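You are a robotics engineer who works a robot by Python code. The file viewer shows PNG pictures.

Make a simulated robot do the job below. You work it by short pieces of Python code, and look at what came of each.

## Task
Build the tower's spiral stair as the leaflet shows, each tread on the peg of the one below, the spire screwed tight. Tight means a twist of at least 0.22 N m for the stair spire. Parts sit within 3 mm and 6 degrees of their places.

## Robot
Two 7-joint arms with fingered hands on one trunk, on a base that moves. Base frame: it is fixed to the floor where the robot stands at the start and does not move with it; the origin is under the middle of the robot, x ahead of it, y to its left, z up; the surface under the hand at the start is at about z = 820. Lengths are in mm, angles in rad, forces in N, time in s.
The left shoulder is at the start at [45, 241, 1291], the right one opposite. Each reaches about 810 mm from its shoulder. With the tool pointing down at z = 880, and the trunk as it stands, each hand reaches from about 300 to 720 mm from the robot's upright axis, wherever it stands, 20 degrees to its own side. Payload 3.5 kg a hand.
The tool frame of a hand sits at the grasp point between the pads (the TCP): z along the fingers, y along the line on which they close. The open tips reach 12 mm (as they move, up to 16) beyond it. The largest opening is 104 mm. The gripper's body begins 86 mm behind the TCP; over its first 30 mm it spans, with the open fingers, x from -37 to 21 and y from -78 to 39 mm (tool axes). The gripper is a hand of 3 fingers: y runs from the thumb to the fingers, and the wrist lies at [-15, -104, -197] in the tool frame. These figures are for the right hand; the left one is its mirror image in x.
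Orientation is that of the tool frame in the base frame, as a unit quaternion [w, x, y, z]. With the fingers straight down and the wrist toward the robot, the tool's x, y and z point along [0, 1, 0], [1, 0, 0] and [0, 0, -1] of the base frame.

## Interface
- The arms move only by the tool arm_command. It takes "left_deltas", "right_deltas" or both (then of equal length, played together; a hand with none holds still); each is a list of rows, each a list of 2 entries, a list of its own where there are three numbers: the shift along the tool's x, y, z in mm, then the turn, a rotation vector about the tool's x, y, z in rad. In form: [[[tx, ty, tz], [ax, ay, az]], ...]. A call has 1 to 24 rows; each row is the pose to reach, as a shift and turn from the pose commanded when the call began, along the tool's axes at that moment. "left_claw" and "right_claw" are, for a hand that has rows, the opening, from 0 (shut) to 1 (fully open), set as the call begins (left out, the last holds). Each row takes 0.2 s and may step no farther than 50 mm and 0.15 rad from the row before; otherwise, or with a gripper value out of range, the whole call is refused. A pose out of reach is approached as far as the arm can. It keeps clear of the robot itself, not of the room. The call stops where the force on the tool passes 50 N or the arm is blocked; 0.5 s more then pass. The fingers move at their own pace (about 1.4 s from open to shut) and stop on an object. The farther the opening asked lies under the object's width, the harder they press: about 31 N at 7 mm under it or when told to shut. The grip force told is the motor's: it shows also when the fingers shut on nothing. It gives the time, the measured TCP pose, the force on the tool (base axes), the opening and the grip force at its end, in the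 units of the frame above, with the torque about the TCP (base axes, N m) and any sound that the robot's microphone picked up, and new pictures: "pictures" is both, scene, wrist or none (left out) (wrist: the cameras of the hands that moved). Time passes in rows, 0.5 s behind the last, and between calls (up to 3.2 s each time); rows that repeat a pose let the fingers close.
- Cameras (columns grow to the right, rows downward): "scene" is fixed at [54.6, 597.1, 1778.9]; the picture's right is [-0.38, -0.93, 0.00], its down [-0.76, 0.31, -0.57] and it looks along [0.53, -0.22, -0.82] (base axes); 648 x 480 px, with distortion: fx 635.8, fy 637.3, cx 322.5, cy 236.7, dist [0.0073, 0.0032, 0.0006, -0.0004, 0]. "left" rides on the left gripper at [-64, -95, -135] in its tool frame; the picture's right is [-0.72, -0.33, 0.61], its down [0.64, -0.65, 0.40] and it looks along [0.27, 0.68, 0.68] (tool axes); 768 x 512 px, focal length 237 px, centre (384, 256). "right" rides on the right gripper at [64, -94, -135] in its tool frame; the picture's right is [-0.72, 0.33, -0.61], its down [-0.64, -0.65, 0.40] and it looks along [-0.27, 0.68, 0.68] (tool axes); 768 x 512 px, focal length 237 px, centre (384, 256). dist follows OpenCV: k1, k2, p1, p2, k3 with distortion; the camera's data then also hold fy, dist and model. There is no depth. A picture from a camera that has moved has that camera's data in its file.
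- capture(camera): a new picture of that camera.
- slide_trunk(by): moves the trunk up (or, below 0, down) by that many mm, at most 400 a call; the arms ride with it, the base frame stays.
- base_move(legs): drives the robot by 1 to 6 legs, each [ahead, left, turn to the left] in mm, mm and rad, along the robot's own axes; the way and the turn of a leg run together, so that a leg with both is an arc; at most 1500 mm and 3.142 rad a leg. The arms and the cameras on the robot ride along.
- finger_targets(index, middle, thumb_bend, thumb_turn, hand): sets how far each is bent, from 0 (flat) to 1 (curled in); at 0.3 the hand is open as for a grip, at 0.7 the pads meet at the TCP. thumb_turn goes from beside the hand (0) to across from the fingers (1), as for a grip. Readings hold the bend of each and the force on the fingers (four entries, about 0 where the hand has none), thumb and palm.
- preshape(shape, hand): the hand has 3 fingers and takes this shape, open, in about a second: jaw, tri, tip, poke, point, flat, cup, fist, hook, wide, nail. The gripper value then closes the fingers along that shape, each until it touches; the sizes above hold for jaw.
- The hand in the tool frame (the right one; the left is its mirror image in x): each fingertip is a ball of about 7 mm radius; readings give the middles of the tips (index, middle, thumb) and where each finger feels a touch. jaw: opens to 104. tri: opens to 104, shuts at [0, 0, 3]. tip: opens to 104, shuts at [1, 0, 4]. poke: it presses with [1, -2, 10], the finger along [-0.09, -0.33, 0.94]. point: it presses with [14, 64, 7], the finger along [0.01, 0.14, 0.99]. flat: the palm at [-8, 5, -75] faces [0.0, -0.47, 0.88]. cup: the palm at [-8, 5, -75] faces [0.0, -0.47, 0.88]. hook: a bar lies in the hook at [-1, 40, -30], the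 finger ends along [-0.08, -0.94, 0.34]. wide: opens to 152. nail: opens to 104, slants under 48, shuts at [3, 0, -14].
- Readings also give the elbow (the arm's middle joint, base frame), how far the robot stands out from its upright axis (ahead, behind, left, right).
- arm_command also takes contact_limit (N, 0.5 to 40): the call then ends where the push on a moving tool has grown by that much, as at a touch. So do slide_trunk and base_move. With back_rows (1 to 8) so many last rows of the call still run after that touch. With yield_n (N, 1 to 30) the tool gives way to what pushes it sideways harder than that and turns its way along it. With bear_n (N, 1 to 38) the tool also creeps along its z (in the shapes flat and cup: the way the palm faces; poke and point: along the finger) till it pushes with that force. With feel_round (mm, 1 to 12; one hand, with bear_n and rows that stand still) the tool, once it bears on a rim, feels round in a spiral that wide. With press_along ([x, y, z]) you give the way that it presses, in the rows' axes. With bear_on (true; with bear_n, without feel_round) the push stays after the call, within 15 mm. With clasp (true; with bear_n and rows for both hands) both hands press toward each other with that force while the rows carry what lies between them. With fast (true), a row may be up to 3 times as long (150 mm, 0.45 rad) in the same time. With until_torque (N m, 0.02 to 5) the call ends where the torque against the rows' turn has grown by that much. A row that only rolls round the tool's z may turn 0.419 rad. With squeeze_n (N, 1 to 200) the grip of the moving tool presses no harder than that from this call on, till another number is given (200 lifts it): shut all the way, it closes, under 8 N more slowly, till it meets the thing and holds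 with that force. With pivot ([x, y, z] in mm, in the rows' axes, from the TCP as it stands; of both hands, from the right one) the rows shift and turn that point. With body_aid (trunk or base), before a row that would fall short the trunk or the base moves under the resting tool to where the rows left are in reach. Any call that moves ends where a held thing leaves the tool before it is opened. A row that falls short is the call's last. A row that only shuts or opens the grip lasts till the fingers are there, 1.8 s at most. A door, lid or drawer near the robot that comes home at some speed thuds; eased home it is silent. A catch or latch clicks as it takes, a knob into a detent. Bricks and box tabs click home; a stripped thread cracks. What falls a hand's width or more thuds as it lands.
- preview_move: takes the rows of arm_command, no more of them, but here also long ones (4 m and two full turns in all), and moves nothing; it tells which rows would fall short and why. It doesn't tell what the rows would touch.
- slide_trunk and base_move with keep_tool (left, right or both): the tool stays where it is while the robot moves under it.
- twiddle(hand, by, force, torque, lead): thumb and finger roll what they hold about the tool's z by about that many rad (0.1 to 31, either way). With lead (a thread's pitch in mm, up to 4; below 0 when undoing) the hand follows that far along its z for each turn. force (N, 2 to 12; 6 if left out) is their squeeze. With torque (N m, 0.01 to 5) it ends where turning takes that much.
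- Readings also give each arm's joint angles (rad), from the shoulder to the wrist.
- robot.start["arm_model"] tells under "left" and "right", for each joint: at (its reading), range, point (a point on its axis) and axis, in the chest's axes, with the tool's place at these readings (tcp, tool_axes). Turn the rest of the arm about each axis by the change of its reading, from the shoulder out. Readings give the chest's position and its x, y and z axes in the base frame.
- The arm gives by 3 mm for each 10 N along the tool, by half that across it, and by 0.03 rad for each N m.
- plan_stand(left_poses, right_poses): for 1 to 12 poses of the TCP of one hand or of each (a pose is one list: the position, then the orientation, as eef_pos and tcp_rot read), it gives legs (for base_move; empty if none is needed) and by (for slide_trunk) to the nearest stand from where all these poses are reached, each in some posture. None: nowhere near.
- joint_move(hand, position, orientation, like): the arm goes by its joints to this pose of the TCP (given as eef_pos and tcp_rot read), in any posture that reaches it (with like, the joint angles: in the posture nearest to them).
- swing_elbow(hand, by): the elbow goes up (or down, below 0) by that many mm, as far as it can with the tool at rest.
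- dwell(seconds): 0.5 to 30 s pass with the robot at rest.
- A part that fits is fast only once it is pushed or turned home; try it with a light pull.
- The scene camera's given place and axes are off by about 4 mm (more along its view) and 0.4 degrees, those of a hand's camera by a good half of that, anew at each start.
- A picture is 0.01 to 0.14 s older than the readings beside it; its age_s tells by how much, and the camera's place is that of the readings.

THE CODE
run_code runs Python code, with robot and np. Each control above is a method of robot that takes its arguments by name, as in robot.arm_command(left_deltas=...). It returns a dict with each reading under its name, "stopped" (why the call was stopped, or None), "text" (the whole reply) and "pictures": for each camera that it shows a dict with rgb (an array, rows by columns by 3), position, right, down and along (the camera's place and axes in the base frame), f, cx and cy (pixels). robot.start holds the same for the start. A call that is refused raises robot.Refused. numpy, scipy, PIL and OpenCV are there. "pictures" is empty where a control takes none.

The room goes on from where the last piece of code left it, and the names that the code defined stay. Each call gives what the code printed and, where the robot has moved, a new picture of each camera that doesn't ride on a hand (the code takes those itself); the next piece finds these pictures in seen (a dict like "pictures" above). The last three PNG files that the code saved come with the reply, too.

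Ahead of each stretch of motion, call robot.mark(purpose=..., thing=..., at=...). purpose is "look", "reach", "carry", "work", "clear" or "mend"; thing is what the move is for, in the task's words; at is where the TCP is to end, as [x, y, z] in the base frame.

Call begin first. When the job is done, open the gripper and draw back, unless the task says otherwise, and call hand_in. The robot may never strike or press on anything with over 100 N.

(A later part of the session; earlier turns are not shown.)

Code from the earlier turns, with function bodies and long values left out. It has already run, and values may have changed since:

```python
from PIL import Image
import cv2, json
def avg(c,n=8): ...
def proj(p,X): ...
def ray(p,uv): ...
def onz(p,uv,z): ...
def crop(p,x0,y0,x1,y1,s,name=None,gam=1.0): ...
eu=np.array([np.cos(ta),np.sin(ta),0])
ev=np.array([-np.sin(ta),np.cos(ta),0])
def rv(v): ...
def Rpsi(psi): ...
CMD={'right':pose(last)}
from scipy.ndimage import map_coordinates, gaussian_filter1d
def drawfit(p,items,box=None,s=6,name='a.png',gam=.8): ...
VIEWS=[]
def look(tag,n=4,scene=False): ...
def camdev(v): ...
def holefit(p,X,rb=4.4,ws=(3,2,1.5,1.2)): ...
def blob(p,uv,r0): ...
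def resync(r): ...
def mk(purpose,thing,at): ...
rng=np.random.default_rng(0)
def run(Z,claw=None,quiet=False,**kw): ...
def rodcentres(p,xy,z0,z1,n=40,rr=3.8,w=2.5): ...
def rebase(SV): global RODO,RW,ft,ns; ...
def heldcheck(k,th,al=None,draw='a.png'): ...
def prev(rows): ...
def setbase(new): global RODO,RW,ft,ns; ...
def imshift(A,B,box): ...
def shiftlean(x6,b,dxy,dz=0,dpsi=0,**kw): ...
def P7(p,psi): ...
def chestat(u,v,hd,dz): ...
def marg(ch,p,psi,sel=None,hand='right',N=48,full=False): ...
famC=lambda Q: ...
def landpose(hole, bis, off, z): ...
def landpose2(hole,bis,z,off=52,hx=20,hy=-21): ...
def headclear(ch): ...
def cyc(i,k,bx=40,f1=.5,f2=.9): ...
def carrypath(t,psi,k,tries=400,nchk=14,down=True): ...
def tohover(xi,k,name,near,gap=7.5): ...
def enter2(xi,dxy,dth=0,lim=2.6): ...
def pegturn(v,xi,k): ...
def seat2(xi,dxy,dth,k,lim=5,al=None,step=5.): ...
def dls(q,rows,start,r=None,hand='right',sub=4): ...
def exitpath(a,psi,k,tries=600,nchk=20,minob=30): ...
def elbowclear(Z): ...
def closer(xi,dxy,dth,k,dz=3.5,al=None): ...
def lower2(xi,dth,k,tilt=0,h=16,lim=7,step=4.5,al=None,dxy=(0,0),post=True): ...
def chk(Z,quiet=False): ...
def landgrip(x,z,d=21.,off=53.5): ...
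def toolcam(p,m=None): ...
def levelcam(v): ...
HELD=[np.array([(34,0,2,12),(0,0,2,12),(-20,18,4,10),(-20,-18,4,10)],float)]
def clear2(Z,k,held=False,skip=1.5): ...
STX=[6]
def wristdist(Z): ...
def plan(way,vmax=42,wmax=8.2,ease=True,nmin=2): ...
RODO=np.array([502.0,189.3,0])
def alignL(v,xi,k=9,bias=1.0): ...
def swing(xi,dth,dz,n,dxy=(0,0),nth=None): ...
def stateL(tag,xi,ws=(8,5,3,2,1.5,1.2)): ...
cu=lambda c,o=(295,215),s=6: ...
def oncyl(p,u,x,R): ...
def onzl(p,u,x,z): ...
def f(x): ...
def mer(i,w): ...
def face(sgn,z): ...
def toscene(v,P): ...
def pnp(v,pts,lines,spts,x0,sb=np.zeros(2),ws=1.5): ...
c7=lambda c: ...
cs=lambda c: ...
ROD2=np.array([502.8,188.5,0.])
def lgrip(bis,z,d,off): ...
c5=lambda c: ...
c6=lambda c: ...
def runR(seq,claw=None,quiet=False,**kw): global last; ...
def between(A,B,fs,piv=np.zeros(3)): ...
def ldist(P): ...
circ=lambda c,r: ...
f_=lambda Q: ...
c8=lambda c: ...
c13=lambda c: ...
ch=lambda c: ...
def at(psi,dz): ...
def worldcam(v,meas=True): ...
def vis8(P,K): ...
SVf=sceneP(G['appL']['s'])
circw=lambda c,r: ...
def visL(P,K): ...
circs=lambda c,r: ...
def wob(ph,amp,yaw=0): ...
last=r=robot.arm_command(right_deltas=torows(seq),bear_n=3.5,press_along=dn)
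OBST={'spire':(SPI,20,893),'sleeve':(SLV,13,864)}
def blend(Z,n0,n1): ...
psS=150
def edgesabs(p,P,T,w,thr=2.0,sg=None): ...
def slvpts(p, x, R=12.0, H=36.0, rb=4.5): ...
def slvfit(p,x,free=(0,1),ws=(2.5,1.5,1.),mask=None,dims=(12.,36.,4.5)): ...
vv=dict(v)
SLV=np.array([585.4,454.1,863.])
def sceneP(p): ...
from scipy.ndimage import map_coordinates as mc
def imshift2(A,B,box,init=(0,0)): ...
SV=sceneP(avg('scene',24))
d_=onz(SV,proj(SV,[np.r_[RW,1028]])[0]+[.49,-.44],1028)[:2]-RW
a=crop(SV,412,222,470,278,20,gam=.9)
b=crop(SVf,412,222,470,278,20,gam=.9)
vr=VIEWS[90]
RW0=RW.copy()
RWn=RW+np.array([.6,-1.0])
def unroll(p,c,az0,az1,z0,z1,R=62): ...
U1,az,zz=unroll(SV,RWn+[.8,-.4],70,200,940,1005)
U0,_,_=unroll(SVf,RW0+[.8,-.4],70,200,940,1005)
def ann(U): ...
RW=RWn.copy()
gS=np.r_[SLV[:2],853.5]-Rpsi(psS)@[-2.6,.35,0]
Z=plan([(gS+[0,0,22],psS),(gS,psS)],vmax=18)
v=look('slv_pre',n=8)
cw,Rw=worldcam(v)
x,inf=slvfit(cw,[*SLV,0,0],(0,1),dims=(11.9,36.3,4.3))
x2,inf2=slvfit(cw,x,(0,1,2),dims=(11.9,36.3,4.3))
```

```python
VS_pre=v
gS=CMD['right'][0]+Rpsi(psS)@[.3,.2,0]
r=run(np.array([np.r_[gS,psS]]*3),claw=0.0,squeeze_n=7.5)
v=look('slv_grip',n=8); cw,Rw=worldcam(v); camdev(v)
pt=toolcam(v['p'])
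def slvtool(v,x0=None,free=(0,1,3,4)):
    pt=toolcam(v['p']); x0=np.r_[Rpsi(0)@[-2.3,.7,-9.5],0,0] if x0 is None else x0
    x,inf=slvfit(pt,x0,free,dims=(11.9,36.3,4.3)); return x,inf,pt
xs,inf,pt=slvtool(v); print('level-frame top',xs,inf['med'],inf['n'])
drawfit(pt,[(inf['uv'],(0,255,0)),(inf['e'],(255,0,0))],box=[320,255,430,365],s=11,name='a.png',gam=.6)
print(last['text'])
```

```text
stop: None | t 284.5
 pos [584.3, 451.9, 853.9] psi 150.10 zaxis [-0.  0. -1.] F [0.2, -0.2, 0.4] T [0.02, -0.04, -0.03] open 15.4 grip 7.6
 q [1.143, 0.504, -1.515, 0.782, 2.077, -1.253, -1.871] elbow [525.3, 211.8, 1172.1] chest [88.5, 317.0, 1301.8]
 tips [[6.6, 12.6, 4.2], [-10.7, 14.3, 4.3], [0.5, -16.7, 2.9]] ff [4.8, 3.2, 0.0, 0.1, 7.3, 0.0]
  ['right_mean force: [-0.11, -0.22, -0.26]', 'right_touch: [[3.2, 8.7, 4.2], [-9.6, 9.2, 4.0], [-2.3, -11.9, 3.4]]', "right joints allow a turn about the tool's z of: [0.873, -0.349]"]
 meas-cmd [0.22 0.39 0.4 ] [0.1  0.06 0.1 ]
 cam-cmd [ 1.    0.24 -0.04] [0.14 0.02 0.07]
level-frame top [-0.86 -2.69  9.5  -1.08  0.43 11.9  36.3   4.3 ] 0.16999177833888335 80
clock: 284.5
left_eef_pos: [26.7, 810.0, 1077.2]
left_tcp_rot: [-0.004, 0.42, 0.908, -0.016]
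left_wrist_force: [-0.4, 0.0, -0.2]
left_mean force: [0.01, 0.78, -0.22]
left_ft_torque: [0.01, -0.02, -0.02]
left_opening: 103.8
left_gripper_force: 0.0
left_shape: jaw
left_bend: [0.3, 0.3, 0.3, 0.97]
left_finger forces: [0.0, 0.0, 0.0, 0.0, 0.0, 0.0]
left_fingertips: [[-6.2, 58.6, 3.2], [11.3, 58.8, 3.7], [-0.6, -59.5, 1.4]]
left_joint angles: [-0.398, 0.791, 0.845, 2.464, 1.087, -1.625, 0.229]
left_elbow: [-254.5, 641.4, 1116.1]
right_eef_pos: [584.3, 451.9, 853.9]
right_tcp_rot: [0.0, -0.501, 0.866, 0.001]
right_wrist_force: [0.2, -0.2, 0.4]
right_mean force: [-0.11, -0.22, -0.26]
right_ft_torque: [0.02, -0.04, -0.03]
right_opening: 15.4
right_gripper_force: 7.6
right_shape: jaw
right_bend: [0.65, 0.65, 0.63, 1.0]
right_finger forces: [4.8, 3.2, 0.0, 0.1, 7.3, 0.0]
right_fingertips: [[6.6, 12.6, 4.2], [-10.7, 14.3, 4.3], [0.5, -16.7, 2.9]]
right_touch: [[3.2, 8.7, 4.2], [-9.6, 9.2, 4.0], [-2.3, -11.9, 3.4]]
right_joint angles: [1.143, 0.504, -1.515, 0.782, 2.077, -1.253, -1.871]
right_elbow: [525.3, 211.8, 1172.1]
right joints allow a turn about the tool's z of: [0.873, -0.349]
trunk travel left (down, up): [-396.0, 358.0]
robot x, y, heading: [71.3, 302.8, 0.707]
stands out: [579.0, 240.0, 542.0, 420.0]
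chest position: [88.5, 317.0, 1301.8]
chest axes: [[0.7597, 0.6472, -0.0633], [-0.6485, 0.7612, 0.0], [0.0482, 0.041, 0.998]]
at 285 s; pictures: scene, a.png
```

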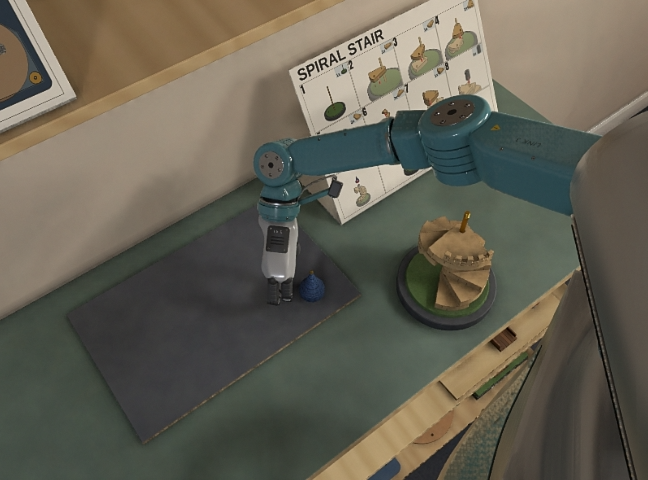

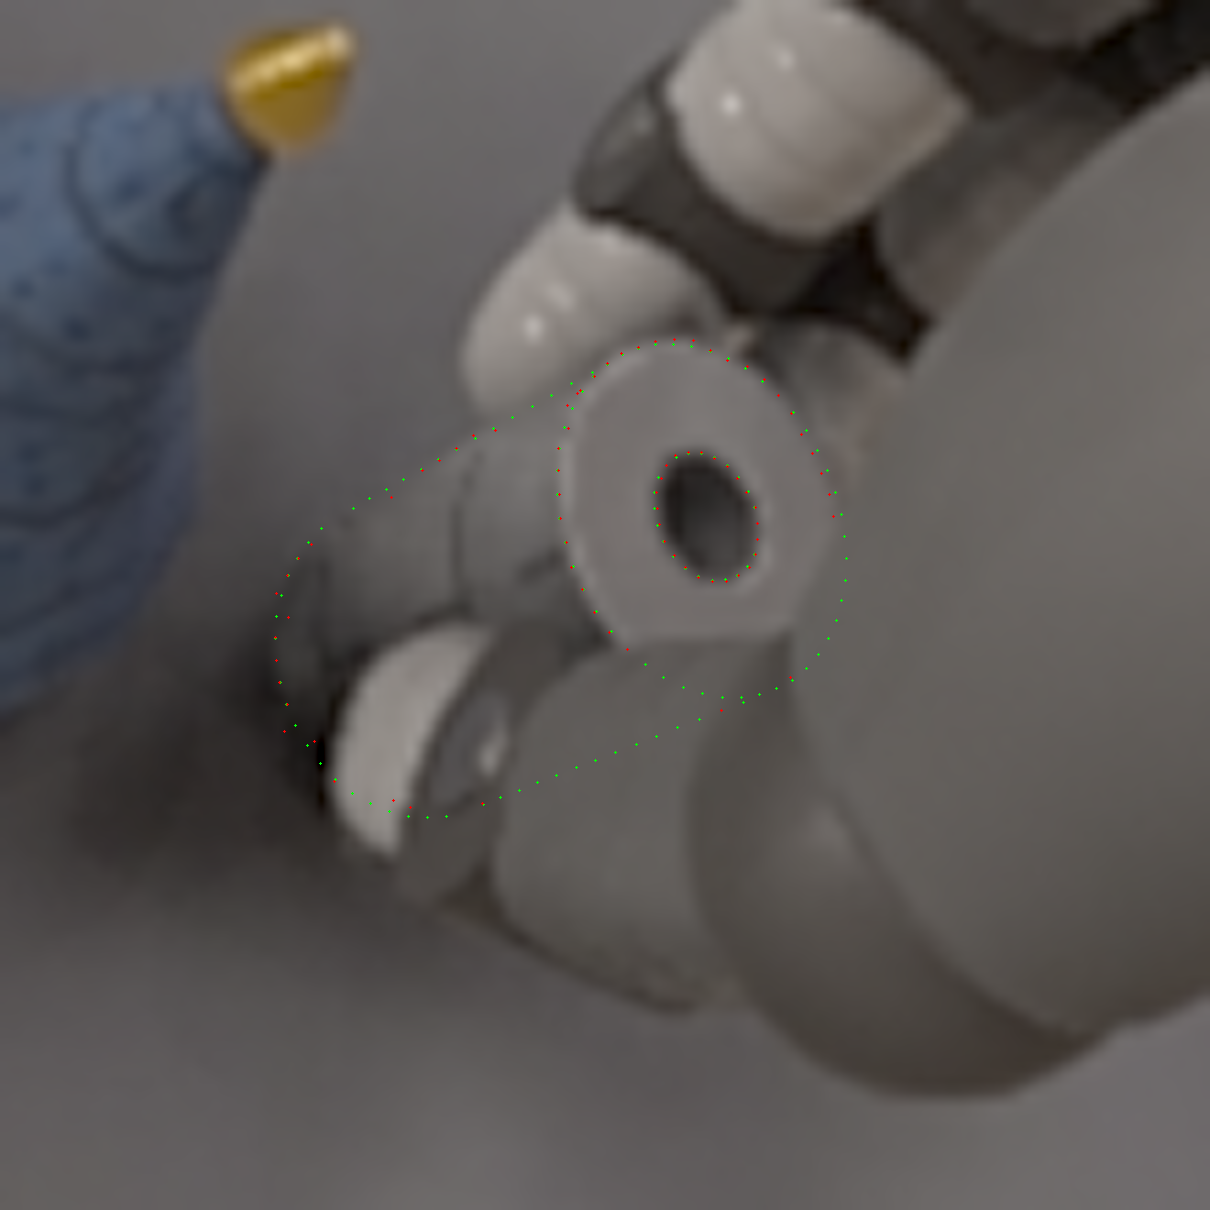

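```python
print(OBST,STX,HELD[0].shape,RODO,ROD2)
HELD[0]=np.array([[-2.7,-.9,z,14.] for z in (-3,8,20)])
print('spire from hand cam'); cw,Rw=worldcam(VS_pre); cwa,_=worldcam(vv)
# finial apex triangulation
def tri(cs,uvs):
    A=np.zeros((3,3));b=np.zeros(3)
    for c,u in zip(cs,uvs):
        d=ray(c,u); d/=np.linalg.norm(d); M=np.eye(3)-np.outer(d,d); A+=M;b+=M@c['position']
    return np.linalg.solve(A,b)
ap=tri([cw,cwa,SV],[(300+458/9-.5,245+122/9-.5),(240+605/8-.5,270+180/8-.5),(268+611/14-.5,262+125/14-.5)]); print(ap)
ap=tri([cw,cwa],[(300+458/9-.5,245+122/9-.5),(240+605/8-.5,270+180/8-.5)]); print(ap)
```

```text
{'spire': (array([575.94, 405.32, 827.  ]), 20, 893), 'sleeve': (array([583.23, 452.43, 863.  ]), 13, 864)} [18] (7, 4) [502.  189.3   0. ] [502.8 188.5   0. ]
spire from hand cam
[575.53 410.59 889.36]
[577.89 406.9  895.05]
at 285 s; pictures: none, as the robot has not moved
```

```python
SPI=np.array([577.9,406.9,827.])
OBST.pop('sleeve'); OBST['spire']=(SPI,21,896)
RODN=np.array([502.6,187.9]); psT=215.
def slvTCP(ps,z,xy=None,off=(-2.5,-.9)): return np.r_[(RODN if xy is None else xy)-(Rpsi(ps)@[off[0],off[1],0])[:2],z]
t=slvTCP(psT,1030+26.8+9); g=CMD['right'][0]
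Z=plan([(g+[0,0,30],psS),(g+[0,-4,85],psS+3),(np.array([562,370,1025.]),psS+20),(np.array([525,250,1092.]),psT-12),(t+[0,2,14],psT),(t,psT)])
print(Z.round(1)); print(wristdist(Z).round()); ec=elbowclear(Z); ok=chk(np.vstack([Z,[np.r_[t[:2],1010,psT]]]))
D,Zf=clear2(np.vstack([np.r_[g,psS],Z]),10,True,skip=1); print({n_:q.min().round(1) for n_,q in D.items()}); print(D['spire'][:14].round(),D['rod'][-16:].round())
```

```text
[[ 584.1  451.5  875.1  150. ]
 [ 584.1  450.2  914.2  151.1]
 [ 583.3  443.3  952.6  154.5]
 [ 577.   420.3  983.5  159.5]
 [ 568.4  391.5 1008.6  165.3]
 [ 559.4  361.2 1031.9  172.2]
 [ 551.2  333.8 1054.1  179.8]
 [ 543.4  308.1 1072.7  187.5]
 [ 535.1  281.4 1086.2  195.2]
 [ 525.3  250.8 1092.   202.8]
 [ 512.3  214.7 1089.1  210.3]
 [ 503.3  187.1 1079.4  215. ]
 [ 503.3  185.3 1065.8  215. ]]
[545. 531. 519. 501. 481. 461. 444. 428. 409. 387. 358. 338. 338.]
 rod tip to upper arm 155, forearm 152; least joint margin [1.44 0.96 1.05 0.42 0.75 0.06 0.76] elbow end [ 516.  -14. 1287.] max u 578
14 rows: every row is in reach
{'rod': np.float64(2.2), 'stair': np.float64(30.0), 'spire': np.float64(10.8), 'shelf': np.float64(-16.3), 'leaf': np.float64(92.6)}
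[12. 12. 11. 11. 12. 18. 28. 35. 45. 55. 64. 72. 80. 89.] [106.  98.  90.  83.  76.  69.  63.  56.  45.  36.  27.  20.  16.  11.   7.   2.]
at 285 s; pictures: scene
```

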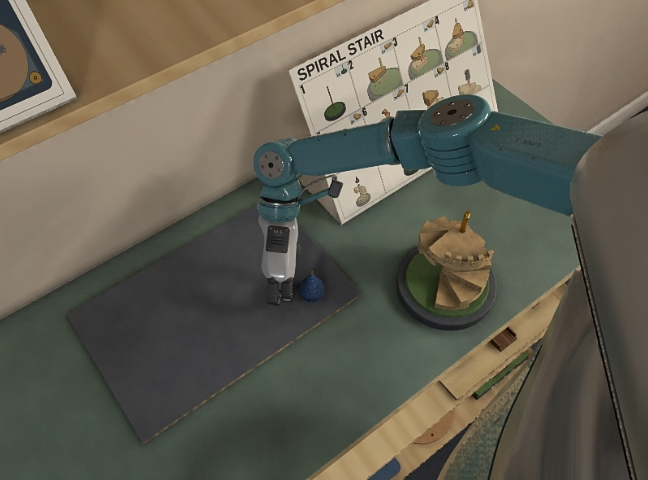

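```python
print(eu,ev,D['shelf'].round())
best=[]
for psT_ in (190,205,220):
    t=slvTCP(psT_,1030+26.8+9); c=[]
    for it in range(250):
        bx=rng.uniform(-70,10); f1=rng.uniform(.2,.7); f2=rng.uniform(.8,.97); zf=rng.uniform(.6,.95); d=t-g; n=np.array([-d[1],d[0],0]); n/=np.linalg.norm(n)
        P=lambda a,b,z: np.r_[(g+a*d+b*n)[:2],z]
        Z=plan([(g+[0,0,30],psS),(P(.04,bx*.2,g[2]+85),psS+(psT_-psS)*f1*.15),(P(.45,bx,g[2]+d[2]*zf),psS+(psT_-psS)*f1),(P(.84,bx*.45,t[2]+12),psS+(psT_-psS)*f2),(t+[0,0,10],psT_),(t,psT_)])
        D,Zf=clear2(np.vstack([np.r_[g,psS],Z]),10,True,skip=2.5); far=np.linalg.norm(Zf[:,:2]-t[:2],axis=1)
        if (D['rod']<np.minimum(12,far*.3)).any() or D['stair'].min()<22 or D['spire'].min()<15 or wristdist(Z).min()<300: continue
        L=np.linalg.norm(np.diff(Z[:,:3],axis=0),axis=1).sum()
        c.append((L+8*len(Z)+4*max(0,55-D['shelf'].min()),Z,{n_:int(q.min()) for n_,q in D.items()},int(wristdist(Z).min())))
    c.sort(key=lambda q:q[0]); print(psT_,len(c),c[0][0],c[0][2:],len(c[0][1])); elbowclear(c[0][1]); chk(np.vstack([c[0][1],[np.r_[t[:2],1010,psT_]]])); best.append(c[0][1])
```

```text
[0.96 0.26 0.  ] [-0.26  0.96  0.  ] [174. 161. 147. 134. 121. 108.  95.  85.  74.  64.  55.  47.  39.  31.  23.  15.   7.   0.  -6. -10. -14. -16. -16. -15. -11.  -6.  -0.   7.  16.
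  25.  34.  41.  48.  52.  53.  55.]
Traceback (most recent call last):
  File "code193", line 13, in <module>
    c.sort(key=lambda q:q[0]); print(psT_,len(c),c[0][0],c[0][2:],len(c[0][1])); elbowclear(c[0][1]); chk(np.vstack([c[0][1],[np.r_[t[:2],1010,psT_]]])); best.append(c[0][1])
                                                 ~^^^
IndexError: list index out of range
at 285 s; pictures: none, as the robot has not moved
```

```python
HELD[0]=np.array([[-2.7+9*np.cos(a),-.9+9*np.sin(a),z,3.5] for z in (-6,8,23.3) for a in np.arange(0,6.28,1.047)])
best=[]
for psT_ in (190,205,220):
    t=slvTCP(psT_,1030+26.8+9); c=[]; rej=np.zeros(4)
    for it in range(250):
        bx=rng.uniform(-90,10); f1=rng.uniform(.2,.7); f2=rng.uniform(.8,.97); zf=rng.uniform(.6,.95); d=t-g; n=np.array([-d[1],d[0],0]); n/=np.linalg.norm(n)
        P=lambda a,b,z: np.r_[(g+a*d+b*n)[:2],z]
        Z=plan([(g+[0,0,30],psS),(P(.04,bx*.2,g[2]+85),psS+(psT_-psS)*f1*.15),(P(.45,bx,g[2]+d[2]*zf),psS+(psT_-psS)*f1),(P(.84,bx*.45,t[2]+12),psS+(psT_-psS)*f2),(t+[0,0,10],psT_),(t,psT_)])
        D,Zf=clear2(np.vstack([np.r_[g,psS],Z]),10,True,skip=2.5); far=np.linalg.norm(Zf[:,:2]-t[:2],axis=1)
        bad=np.array([(D['rod']<np.minimum(12,far*.3)).any(),D['stair'].min()<22,D['spire'].min()<12,wristdist(Z).min()<300]); rej+=bad
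        if bad.any(): continue
        L=np.linalg.norm(np.diff(Z[:,:3],axis=0),axis=1).sum()
        c.append((L+8*len(Z)+4*max(0,55-D['shelf'].min()),Z,{n_:int(q.min()) for n_,q in D.items()},int(wristdist(Z).min())))
    print(psT_,rej)
    if not c: continue
    c.sort(key=lambda q:q[0]); print(len(c),c[0][0],c[0][2:],len(c[0][1])); elbowclear(c[0][1]); chk(np.vstack([c[0][1],[np.r_[t[:2],1010,psT_]]])); best.append(c[0][1])
for b in best: print(b.round())
```

```text
190 [  0.   0. 102.   0.]
148 561.6571836521795 ({'rod': 12, 'stair': 38, 'spire': 14, 'shelf': 42, 'leaf': 126}, 343) 12
 rod tip to upper arm 156, forearm 152; least joint margin [1.51 0.96 1.02 0.44 0.72 0.23 1.01] elbow end [ 498.  -40. 1291.] max u 573
13 rows: every row is in reach
205 [ 0.  0. 66.  0.]
184 551.609821572943 ({'rod': 12, 'stair': 39, 'spire': 15, 'shelf': 46, 'leaf': 128}, 340) 12
 rod tip to upper arm 156, forearm 153; least joint margin [1.48 0.96 1.03 0.43 0.75 0.13 0.86] elbow end [ 510.  -24. 1288.] max u 575
13 rows: every row is in reach
220 [ 0.  4. 68.  0.]
182 528.7584862383004 ({'rod': 12, 'stair': 39, 'spire': 15, 'shelf': 53, 'leaf': 128}, 333) 13
 rod tip to upper arm 156, forearm 153; least joint margin [1.45 0.96 1.   0.4  0.79 0.05 0.71] elbow end [ 519.   -9. 1287.] max u 576
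14 rows: every row is in reach
[[ 584.  452.  876.  150.]
 [ 577.  449.  917.  151.]
 [ 557.  439.  950.  152.]
 [ 526.  418.  968.  155.]
 [ 498.  391.  982.  157.]
 [ 479.  359.  998.  160.]
 [ 479.  326. 1024.  165.]
 [ 480.  295. 1051.  171.]
 [ 482.  260. 1073.  178.]
 [ 488.  220. 1078.  185.]
 [ 500.  189. 1077.  189.]
 [ 502.  185. 1066.  190.]]
[[ 584.  452.  877.  150.]
 [ 576.  449.  917.  152.]
 [ 555.  440.  952.  156.]
 [ 525.  422.  974.  161.]
 [ 495.  398.  992.  166.]
 [ 473.  367. 1010.  173.]
 [ 471.  333. 1034.  181.]
 [ 474.  298. 1057.  188.]
 [ 478.  260. 1074.  196.]
 [ 487.  220. 1078.  201.]
 [ 501.  189. 1077.  205.]
 [ 503.  185. 1066.  205.]]
[[ 584.  452.  877.  150.]
 [ 577.  449.  917.  153.]
 [ 556.  441.  950.  160.]
 [ 530.  425.  966.  168.]
 [ 505.  406.  977.  176.]
 [ 485.  384.  987.  185.]
 [ 474.  359. 1001.  193.]
 [ 474.  328. 1025.  201.]
 [ 477.  296. 1052.  208.]
 [ 480.  260. 1073.  214.]
 [ 488.  220. 1078.  218.]
 [ 502.  189. 1077.  220.]
 [ 504.  185. 1066.  220.]]
at 285 s; pictures: scene
```

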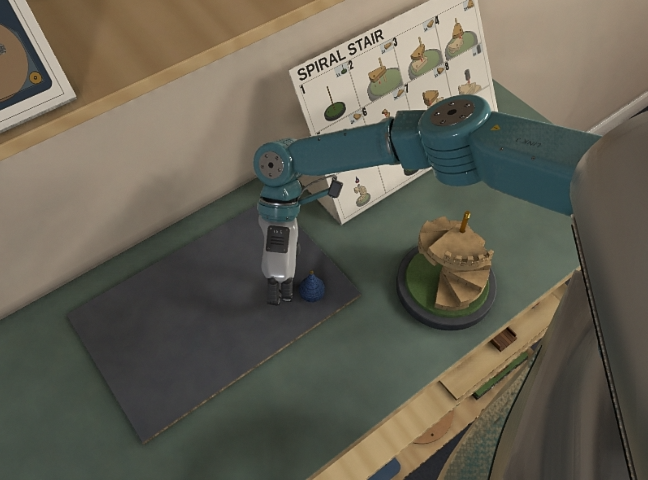

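```python
psT=205.; Z=best[1]
mk('carry','sleeve',slvTCP(psT,1011))
r=run(Z)
v=look('slv_hov',n=8); v['s']=avg('scene',8); camdev(v)
xs,inf,pt=slvtool(v,xs[:5]); print('level-frame top',xs,inf['med'],inf['n'])
drawfit(pt,[(inf['uv'],(0,255,0)),(inf['e'],(255,0,0))],box=[290,255,430,385],s=9,name='a.png',gam=.7)
Image.fromarray(crop(v['s'],430,165,510,255,12,gam=.7)).save('b.png')
```

```text
stop: None | t 287.3
 pos [502.2, 186.5, 1065.3] psi -155.09 zaxis [ 0. -0. -1.] F [0.2, -0.8, 0.3] T [0.02, 0.01, 0.04] open 15.0 grip 7.7
 q [1.511, 1.398, -1.56, 2.073, 2.032, -1.854, -2.136] elbow [509.6, -24.6, 1289.6] chest [89.8, 317.3, 1298.8]
 tips [[6.6, 12.6, 4.2], [-10.7, 14.3, 4.3], [0.5, -16.7, 2.9]] ff [4.5, 3.3, 0.0, 0.0, 7.2, 0.0]
  ['right_touch: [[3.6, 7.9, 3.2], [-8.7, 8.5, 4.1], [-1.7, -12.5, 3.3]]', "right joints allow a turn about the tool's z of: [2.269, -1.396]"]
 meas-cmd [-0.64  1.25 -0.5 ] [-0.16 -0.04 -0.09]
 cam-cmd [0.53 0.38 0.11] [-0.03 -0.14 -0.26]
level-frame top [-0.72 -3.08  9.5  -0.49  0.73 11.9  36.3   4.3 ] 0.17300239066646603 85
at 287 s; pictures: scene, a.png, b.png
```

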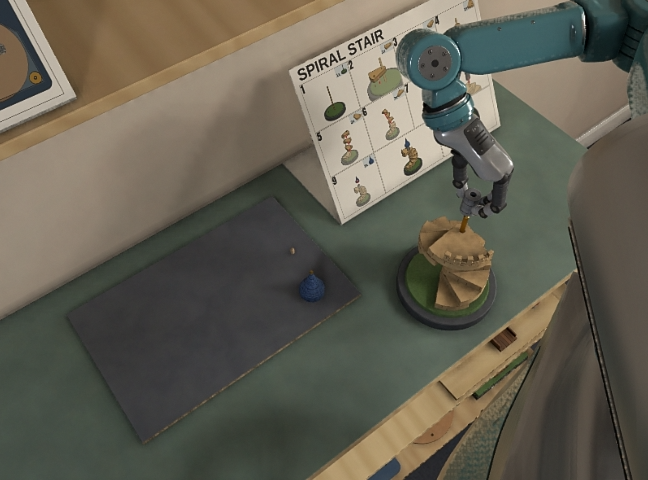

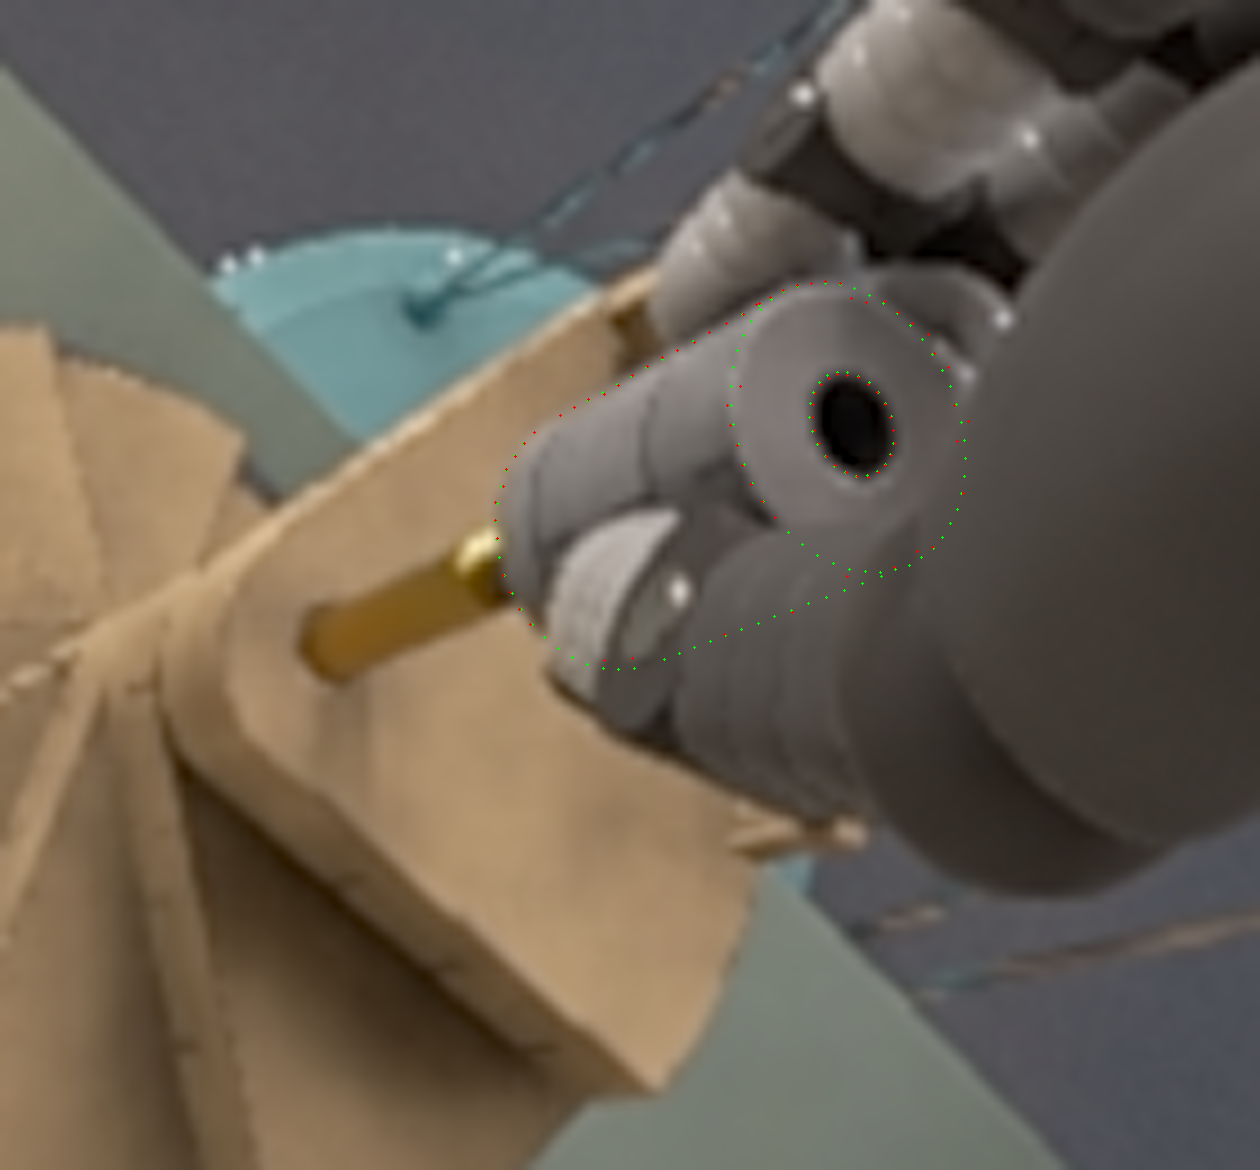

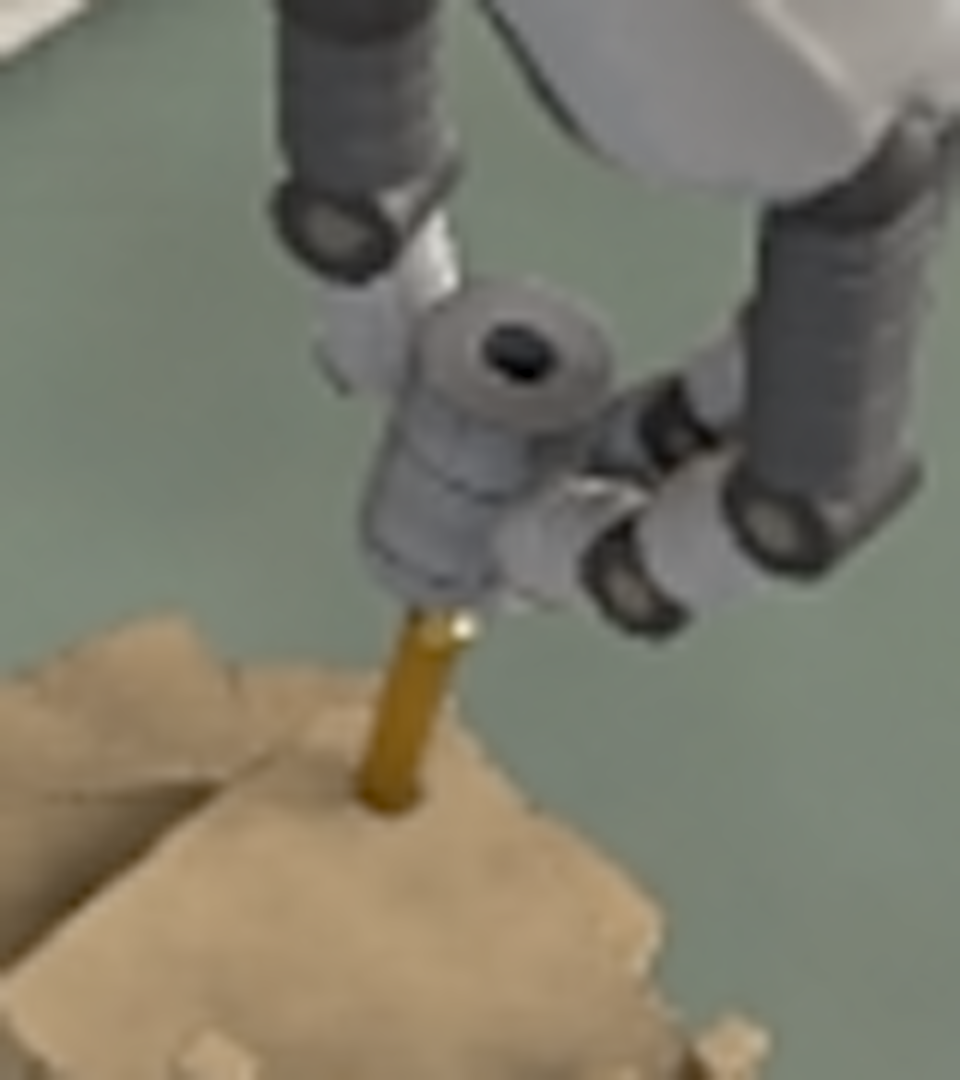

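```python
def side_of(p,xy): d=np.r_[xy[:2],0]-p['position']; s=np.array([-d[1],d[0],0]); return s/np.linalg.norm(s)
def rodoff(p,xy,z0,z1,zref):
    c=rodcentres(p,xy,z0,z1); sd=side_of(p,xy); o=[]
    for u in c:
        P=np.r_[xy[:2],u[2]]; J=np.stack([proj(p,P+sd)[0]-proj(p,P)[0],proj(p,P+[0,0,1])[0]-proj(p,P)[0]],-1); o.append(np.linalg.solve(J,u[:2]-proj(p,P)[0])[0])
    o=np.array(o); k=np.polyfit(c[:,2]-zref,o,1); return sd,np.median(o),k,np.median(c[:,3])
def slvmeas(v,x0,draw=True,zl=985.2,ztop=1018):
    cw,Rw=worldcam(v); Pc=v['cmd'][0]
    top=Pc+Rw@np.array([x0[1],x0[0],-x0[2]])
    def mask(P,K):
        uv=proj(cw,P); thumb=np.array([[350,326],[352,316],[365,310],[375,311],[392,313],[398,295],[440,300],[440,380],[350,380]],np.float32)
        return np.array([cv2.pointPolygonTest(thumb,(float(a),float(b)),True)<-1 for a,b in uv])&(K!=3)|(K==1)
    x,inf=slvfit(cw,np.r_[top,0,0],(0,1,3,4),mask=mask,dims=(11.9,36.3,4.3))
    ax=rv([np.radians(x[3]),np.radians(x[4]),0])[:,2]; bot=x[:3]-36.3*ax
    sd,m,k,rr=rodoff(cw,RODN,zl+6,ztop,1028); H,rb,med=holefit(cw,np.r_[RODN,zl],ws=(1.5,1.2))
    print('hand: top',x[:3],'tilt',x[3:5],'bottom',bot,'med %.2f'%inf['med']); print('  rod side dir',sd,'off %.2f'%m,k,'r %.2f'%rr,'| bottom side off %.2f'%((bot[:2]-RODN)@sd[:2]),'| hole',H,rb,med)
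    out=dict(x=x,bot=bot,sd=sd,m=m,H=H)
    if draw: drawfit(cw,[(inf['uv'],(0,255,0)),(inf['e'],(255,0,0))],box=[300,270,420,360],s=10,name='a.png',gam=.7)
    if 's' in v:
        S=sceneP(v['s']); sd2,m2,k2,rr2=rodoff(S,RW,990,ztop-2,1028)
        c0,_=blob(S,proj(S,np.r_[RW+[1,-.5],x[2]-1.5])[0],3.0); T=onz(S,c0,x[2]-1.5)
        xs_,inf2=slvfit(S,np.r_[T,x[3:5]],(0,1,3,4),ws=(1.5,1.),dims=(11.9,36.3,4.3),mask=lambda P,K:(K<=1)|(K==2)|(K==4)|(K==3))
        b2=xs_[:3]-36.3*rv([np.radians(xs_[3]),np.radians(xs_[4]),0])[:,2]
        print('scene: side dir',sd2,'rod off %.2f'%m2,k2,'| top side off %.2f (blob %.2f)'%((xs_[:2]-RW)@sd2[:2],(T[:2]-RW)@sd2[:2]),'bottom side off %.2f'%((b2[:2]-RW)@sd2[:2]),'tilt',xs_[3:5],'top',xs_[:3]-np.r_[RW,0])
        out.update(sd2=sd2,m2=m2,b2=b2,xs=xs_)
        if draw: drawfit(S,[(inf2['uv'],(0,255,0)),(inf2['e'],(255,0,0))],s=20,name='b.png',gam=.7)
    return out
o=slvmeas(v,xs)
```

```text
hand: top [ 502.16  188.39 1075.3 ] tilt [ 0.67 -0.65] bottom [ 502.57  188.82 1039.  ] med 0.15
  rod side dir [-0.18 -0.98  0.  ] off 0.26 [0.   0.33] r 3.80 | bottom side off -0.90 | hole [502.61 187.49 985.2 ] 5.005015116076313 0.18274394367117816
scene: side dir [0.67 0.74 0.  ] rod off -0.42 [-0.01 -0.79] | top side off -0.74 (blob -0.84) bottom side off 0.44 tilt [ 1.58 -1.02] top [  -1.4     0.28 1073.8 ]
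at 287 s; pictures: a.png, b.png
```

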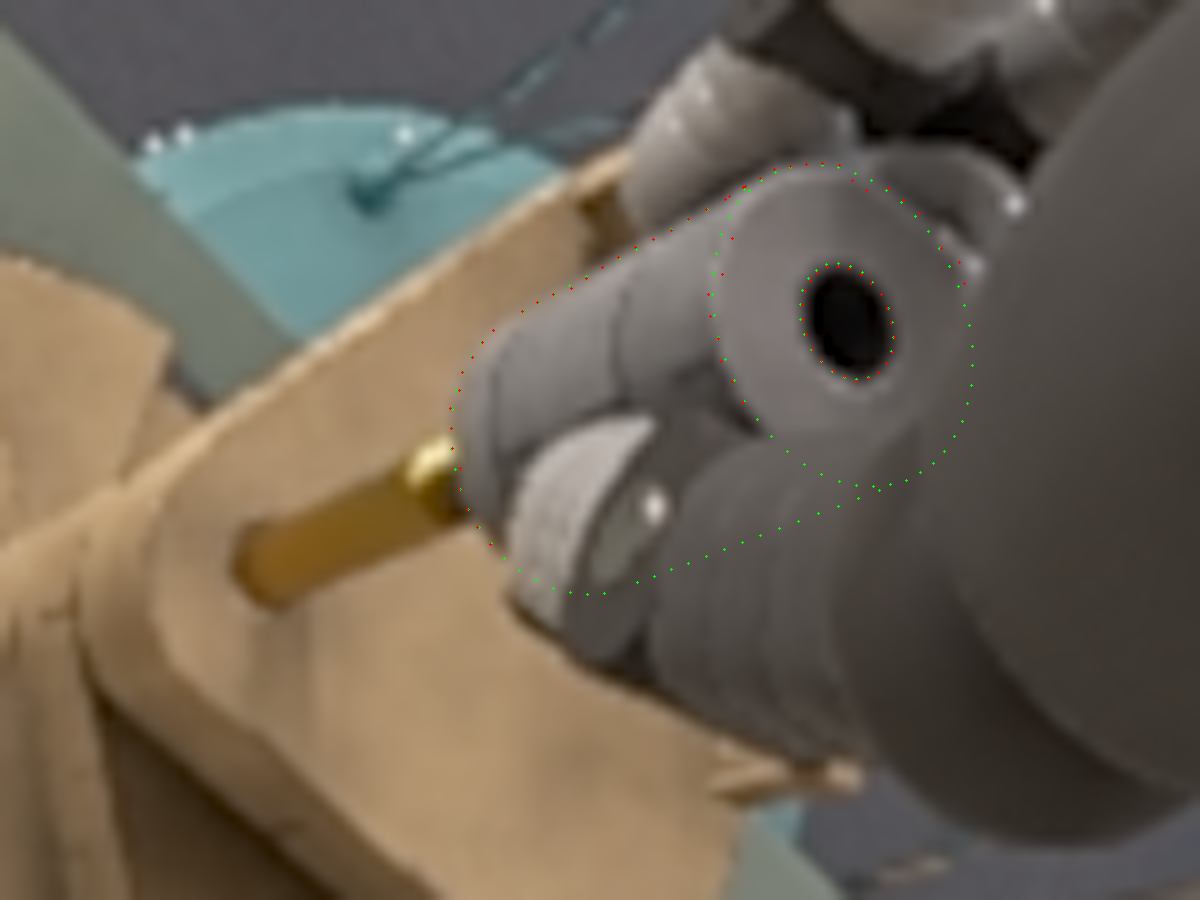

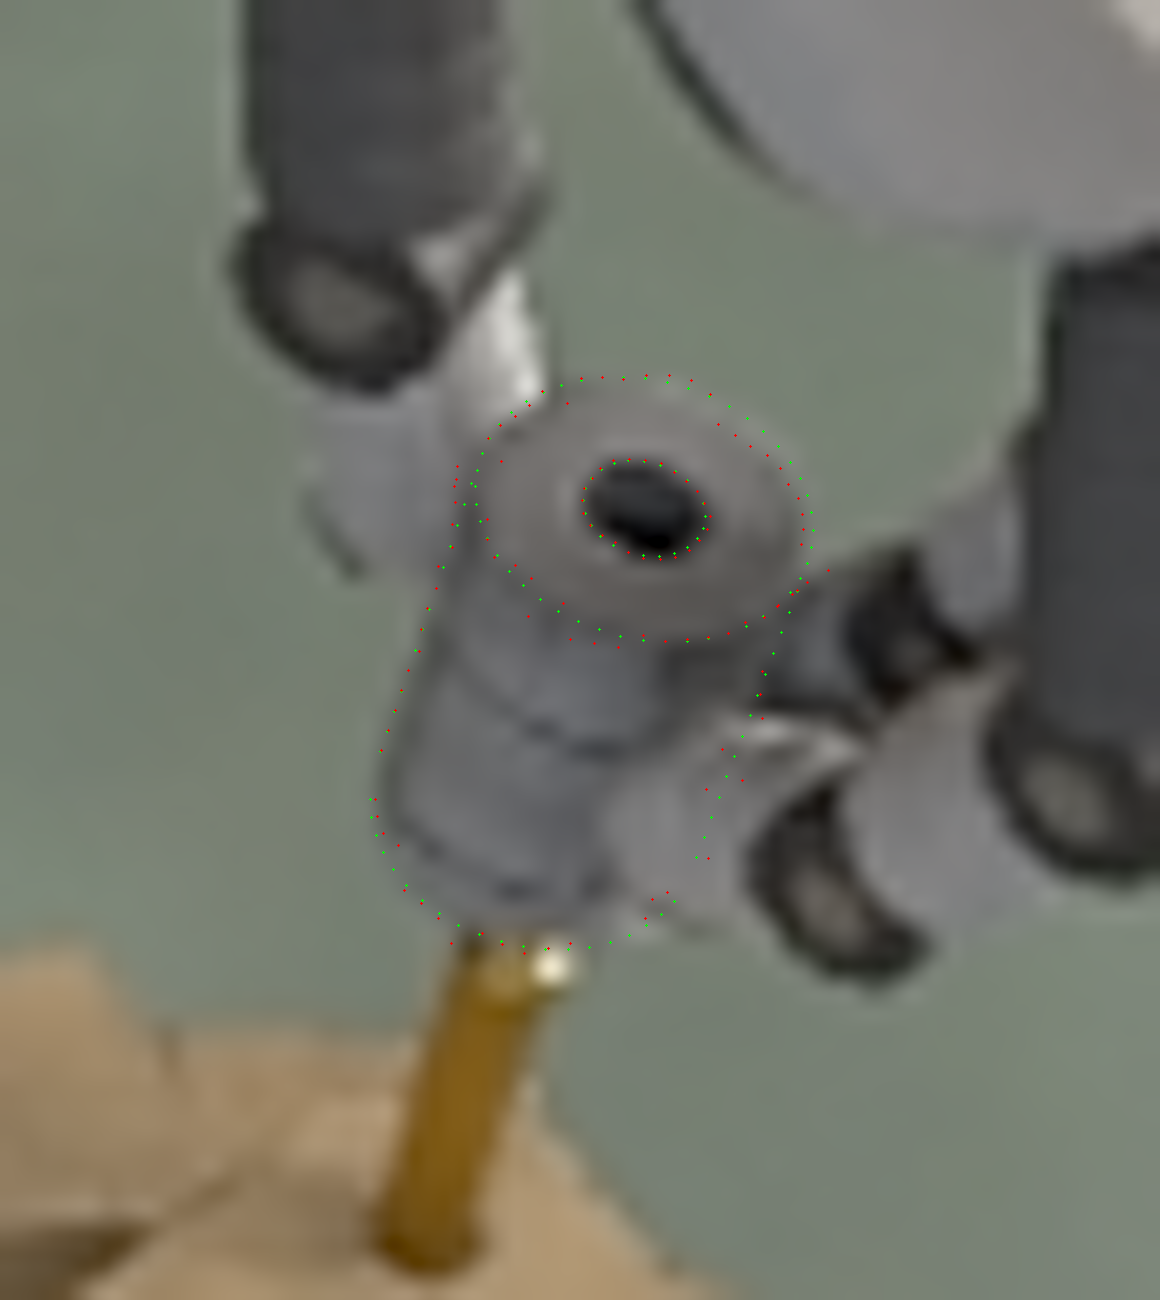

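```python
def corr(bot,dxy,dz,tilt):
    P,R=CMD['right']; Q=rv([np.radians(tilt[0]),np.radians(tilt[1]),0])
    return (bot+Q@(P-bot)+np.r_[dxy,dz],Q@R)
B=corr(o['bot'],[-.05,-1.25],-6,[-.8,.7])
A=CMD['right']
r=runR([((A[0]+B[0])/2,B[1]),B])
v=look('slv_near',n=8); v['s']=avg('scene',8); camdev(v)
o=slvmeas(v,xs,ztop=1013)
```

```text
stop: None | t 288.2
 pos [502.5, 183.7, 1060.4] psi -155.25 zaxis [-0.01 -0.02 -1.  ] F [0.1, -0.1, -1.2] T [-0.04, -0.02, -0.01] open 15.0 grip 7.6
 q [1.497, 1.386, -1.569, 2.053, 2.028, -1.855, -2.143] elbow [512.3, -22.8, 1286.3] chest [89.7, 317.2, 1298.8]
 tips [[6.6, 12.6, 4.2], [-10.7, 14.3, 4.3], [0.5, -16.7, 2.9]] ff [4.4, 3.3, 0.2, 0.0, 7.1, 0.0]
  ['right_touch: [[3.9, 8.6, 3.8], [-8.8, 9.1, 3.8], [-1.3, -12.5, 2.5]]', "right joints allow a turn about the tool's z of: [2.269, -1.222]"]
 meas-cmd [-0.62 -0.68  0.56] [-0.11  0.01 -0.25]
 cam-cmd [-0.04  0.2   0.74] [-0.03 -0.02 -0.06]
hand: top [ 502.56  187.65 1069.3 ] tilt [-0.03  0.13] bottom [ 502.48  187.62 1033.  ] med 0.18
  rod side dir [-0.16 -0.99  0.  ] off 0.11 [0.   0.17] r 3.80 | bottom side off 0.29 | hole [502.14 187.63 985.2 ] 4.9581690827091425 0.12993037032130775
scene: side dir [0.67 0.74 0.  ] rod off -0.40 [-0.   -0.42] | top side off -0.86 (blob -1.15) bottom side off -0.44 tilt [ 0.79 -0.12] top [  -0.77   -0.46 1067.8 ]
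at 288 s; pictures: scene, a.png, b.png
```

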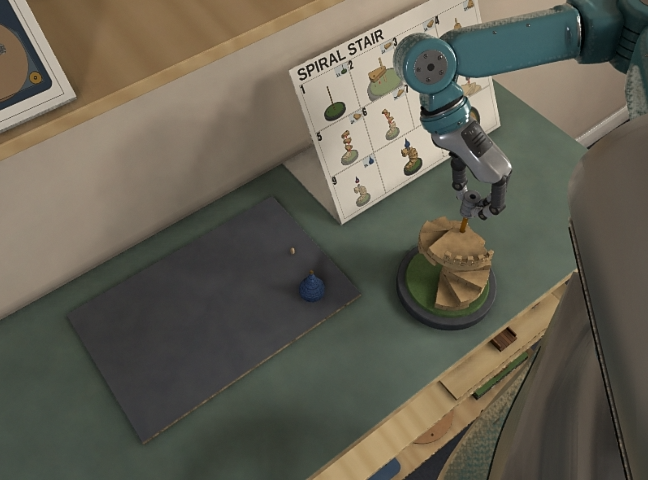

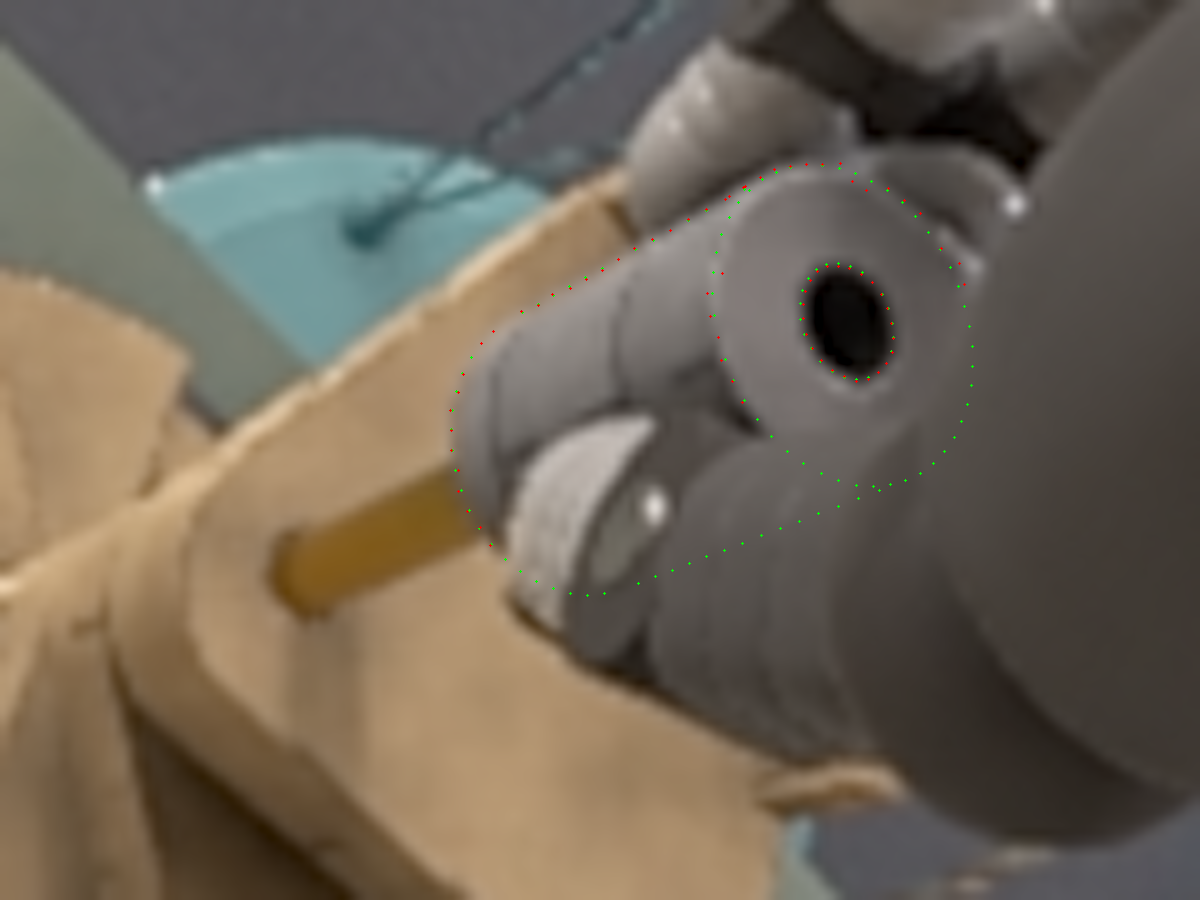

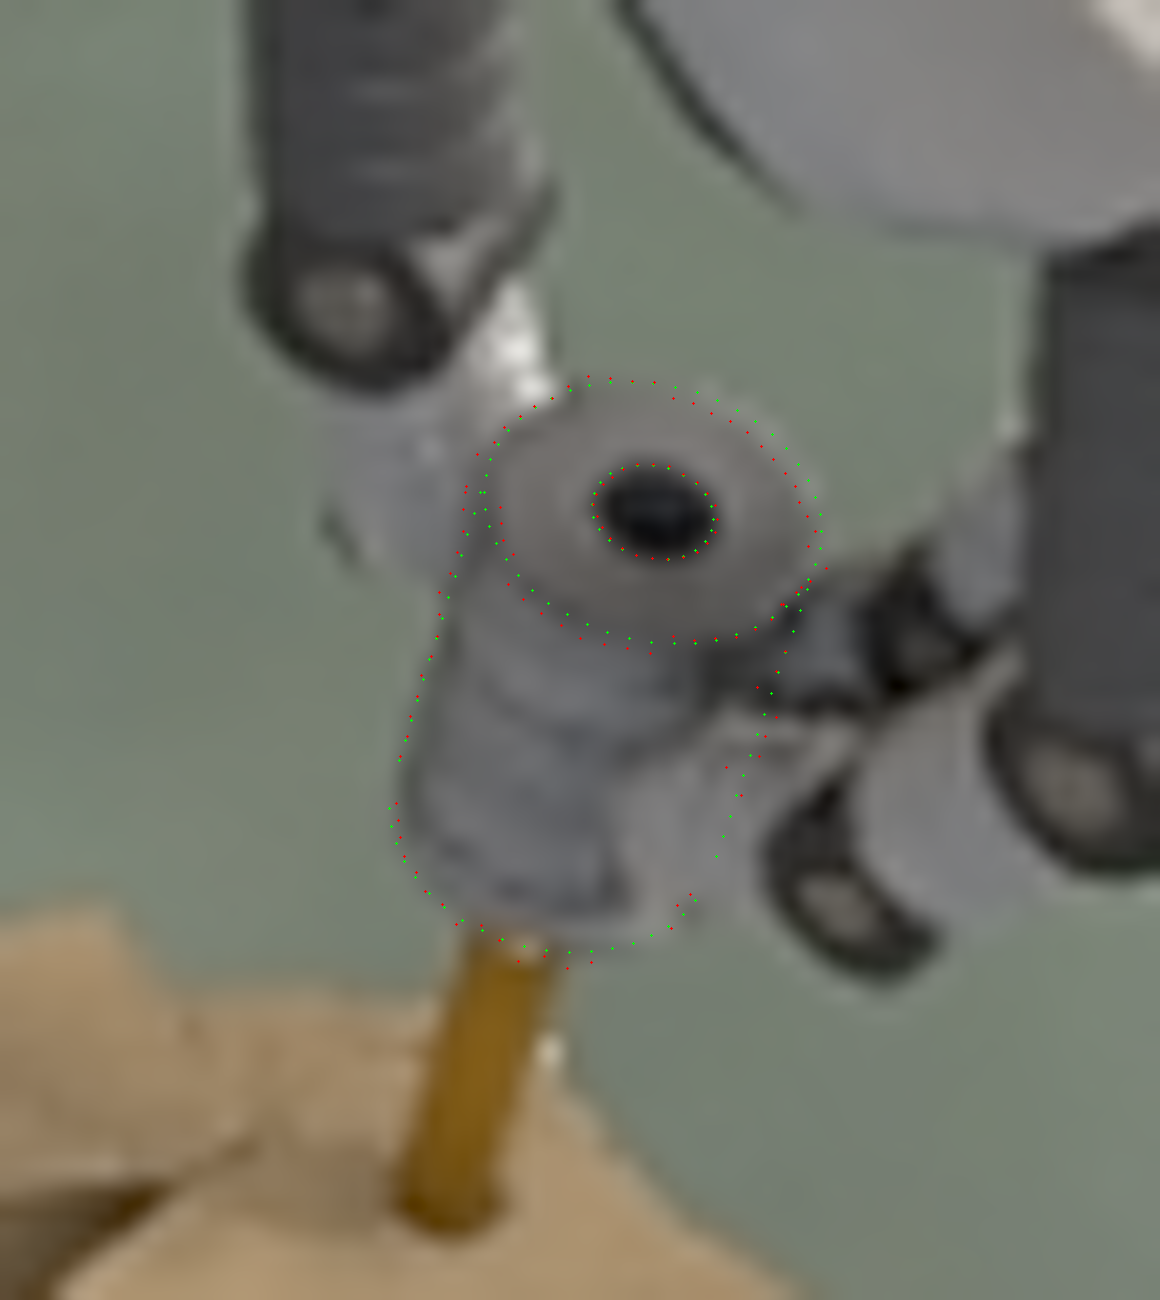

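```python
P,R=CMD['right']
seq=[(P+[-.1,.1,-d],R) for d in (3,6,10,15,20,25,30,35,40,44,46.5,48.5,50.5)]
r=runR(seq,contact_limit=3.0)
v=look('slv_down',n=6); v['s']=avg('scene',6); camdev(v)
print(CMD['right'][0]-P)
Image.fromarray(crop(v['p'],290,255,430,385,7,gam=.7)).save('a.png')
Image.fromarray(crop(v['s'],430,175,510,265,10,gam=.7)).save('b.png')
```

```text
stop: stopped in row 5 (right hand): the force on the tool changed by as much as was asked; the commanded pose now lies on the row's line, as far along as the tool got | t 289.7
 pos [502.6, 183.3, 1048.7] psi -155.25 zaxis [-0.01 -0.02 -1.  ] F [-0.3, 0.2, 0.2] T [0.01, -0.03, 0.01] open 14.9 grip 7.7
 q [1.47, 1.384, -1.576, 2.049, 2.002, -1.829, -2.159] elbow [511.5, -22.8, 1281.3] chest [89.7, 317.2, 1298.8]
 tips [[6.6, 12.6, 4.2], [-10.7, 14.3, 4.3], [0.5, -16.7, 2.9]] ff [4.4, 3.4, 0.1, 0.0, 7.3, 0.0]
  ['right_touch: [[4.0, 8.3, 4.3], [-9.4, 9.0, 3.6], [-2.4, -11.8, 3.2]]', "right joints allow a turn about the tool's z of: [2.269, -1.222]", "stopped in row 5 (right hand): the force on the tool changed by as much as was asked; the commanded pose now lies on the row's line, as far along as the tool got"]
 sync: moved [-0.02 -0.23 38.66] psi 205.00 -> 204.99 tilt [-0.8   0.71  0.  ]
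 meas-cmd [-0.4  -0.95  0.7 ] [-0.1   0.   -0.24]
 cam-cmd [ 0.82 -1.57  1.03] [-0.01 -0.06 -0.3 ]
[ -0.12  -0.13 -11.84]
at 290 s; pictures: scene, a.png, b.png
```

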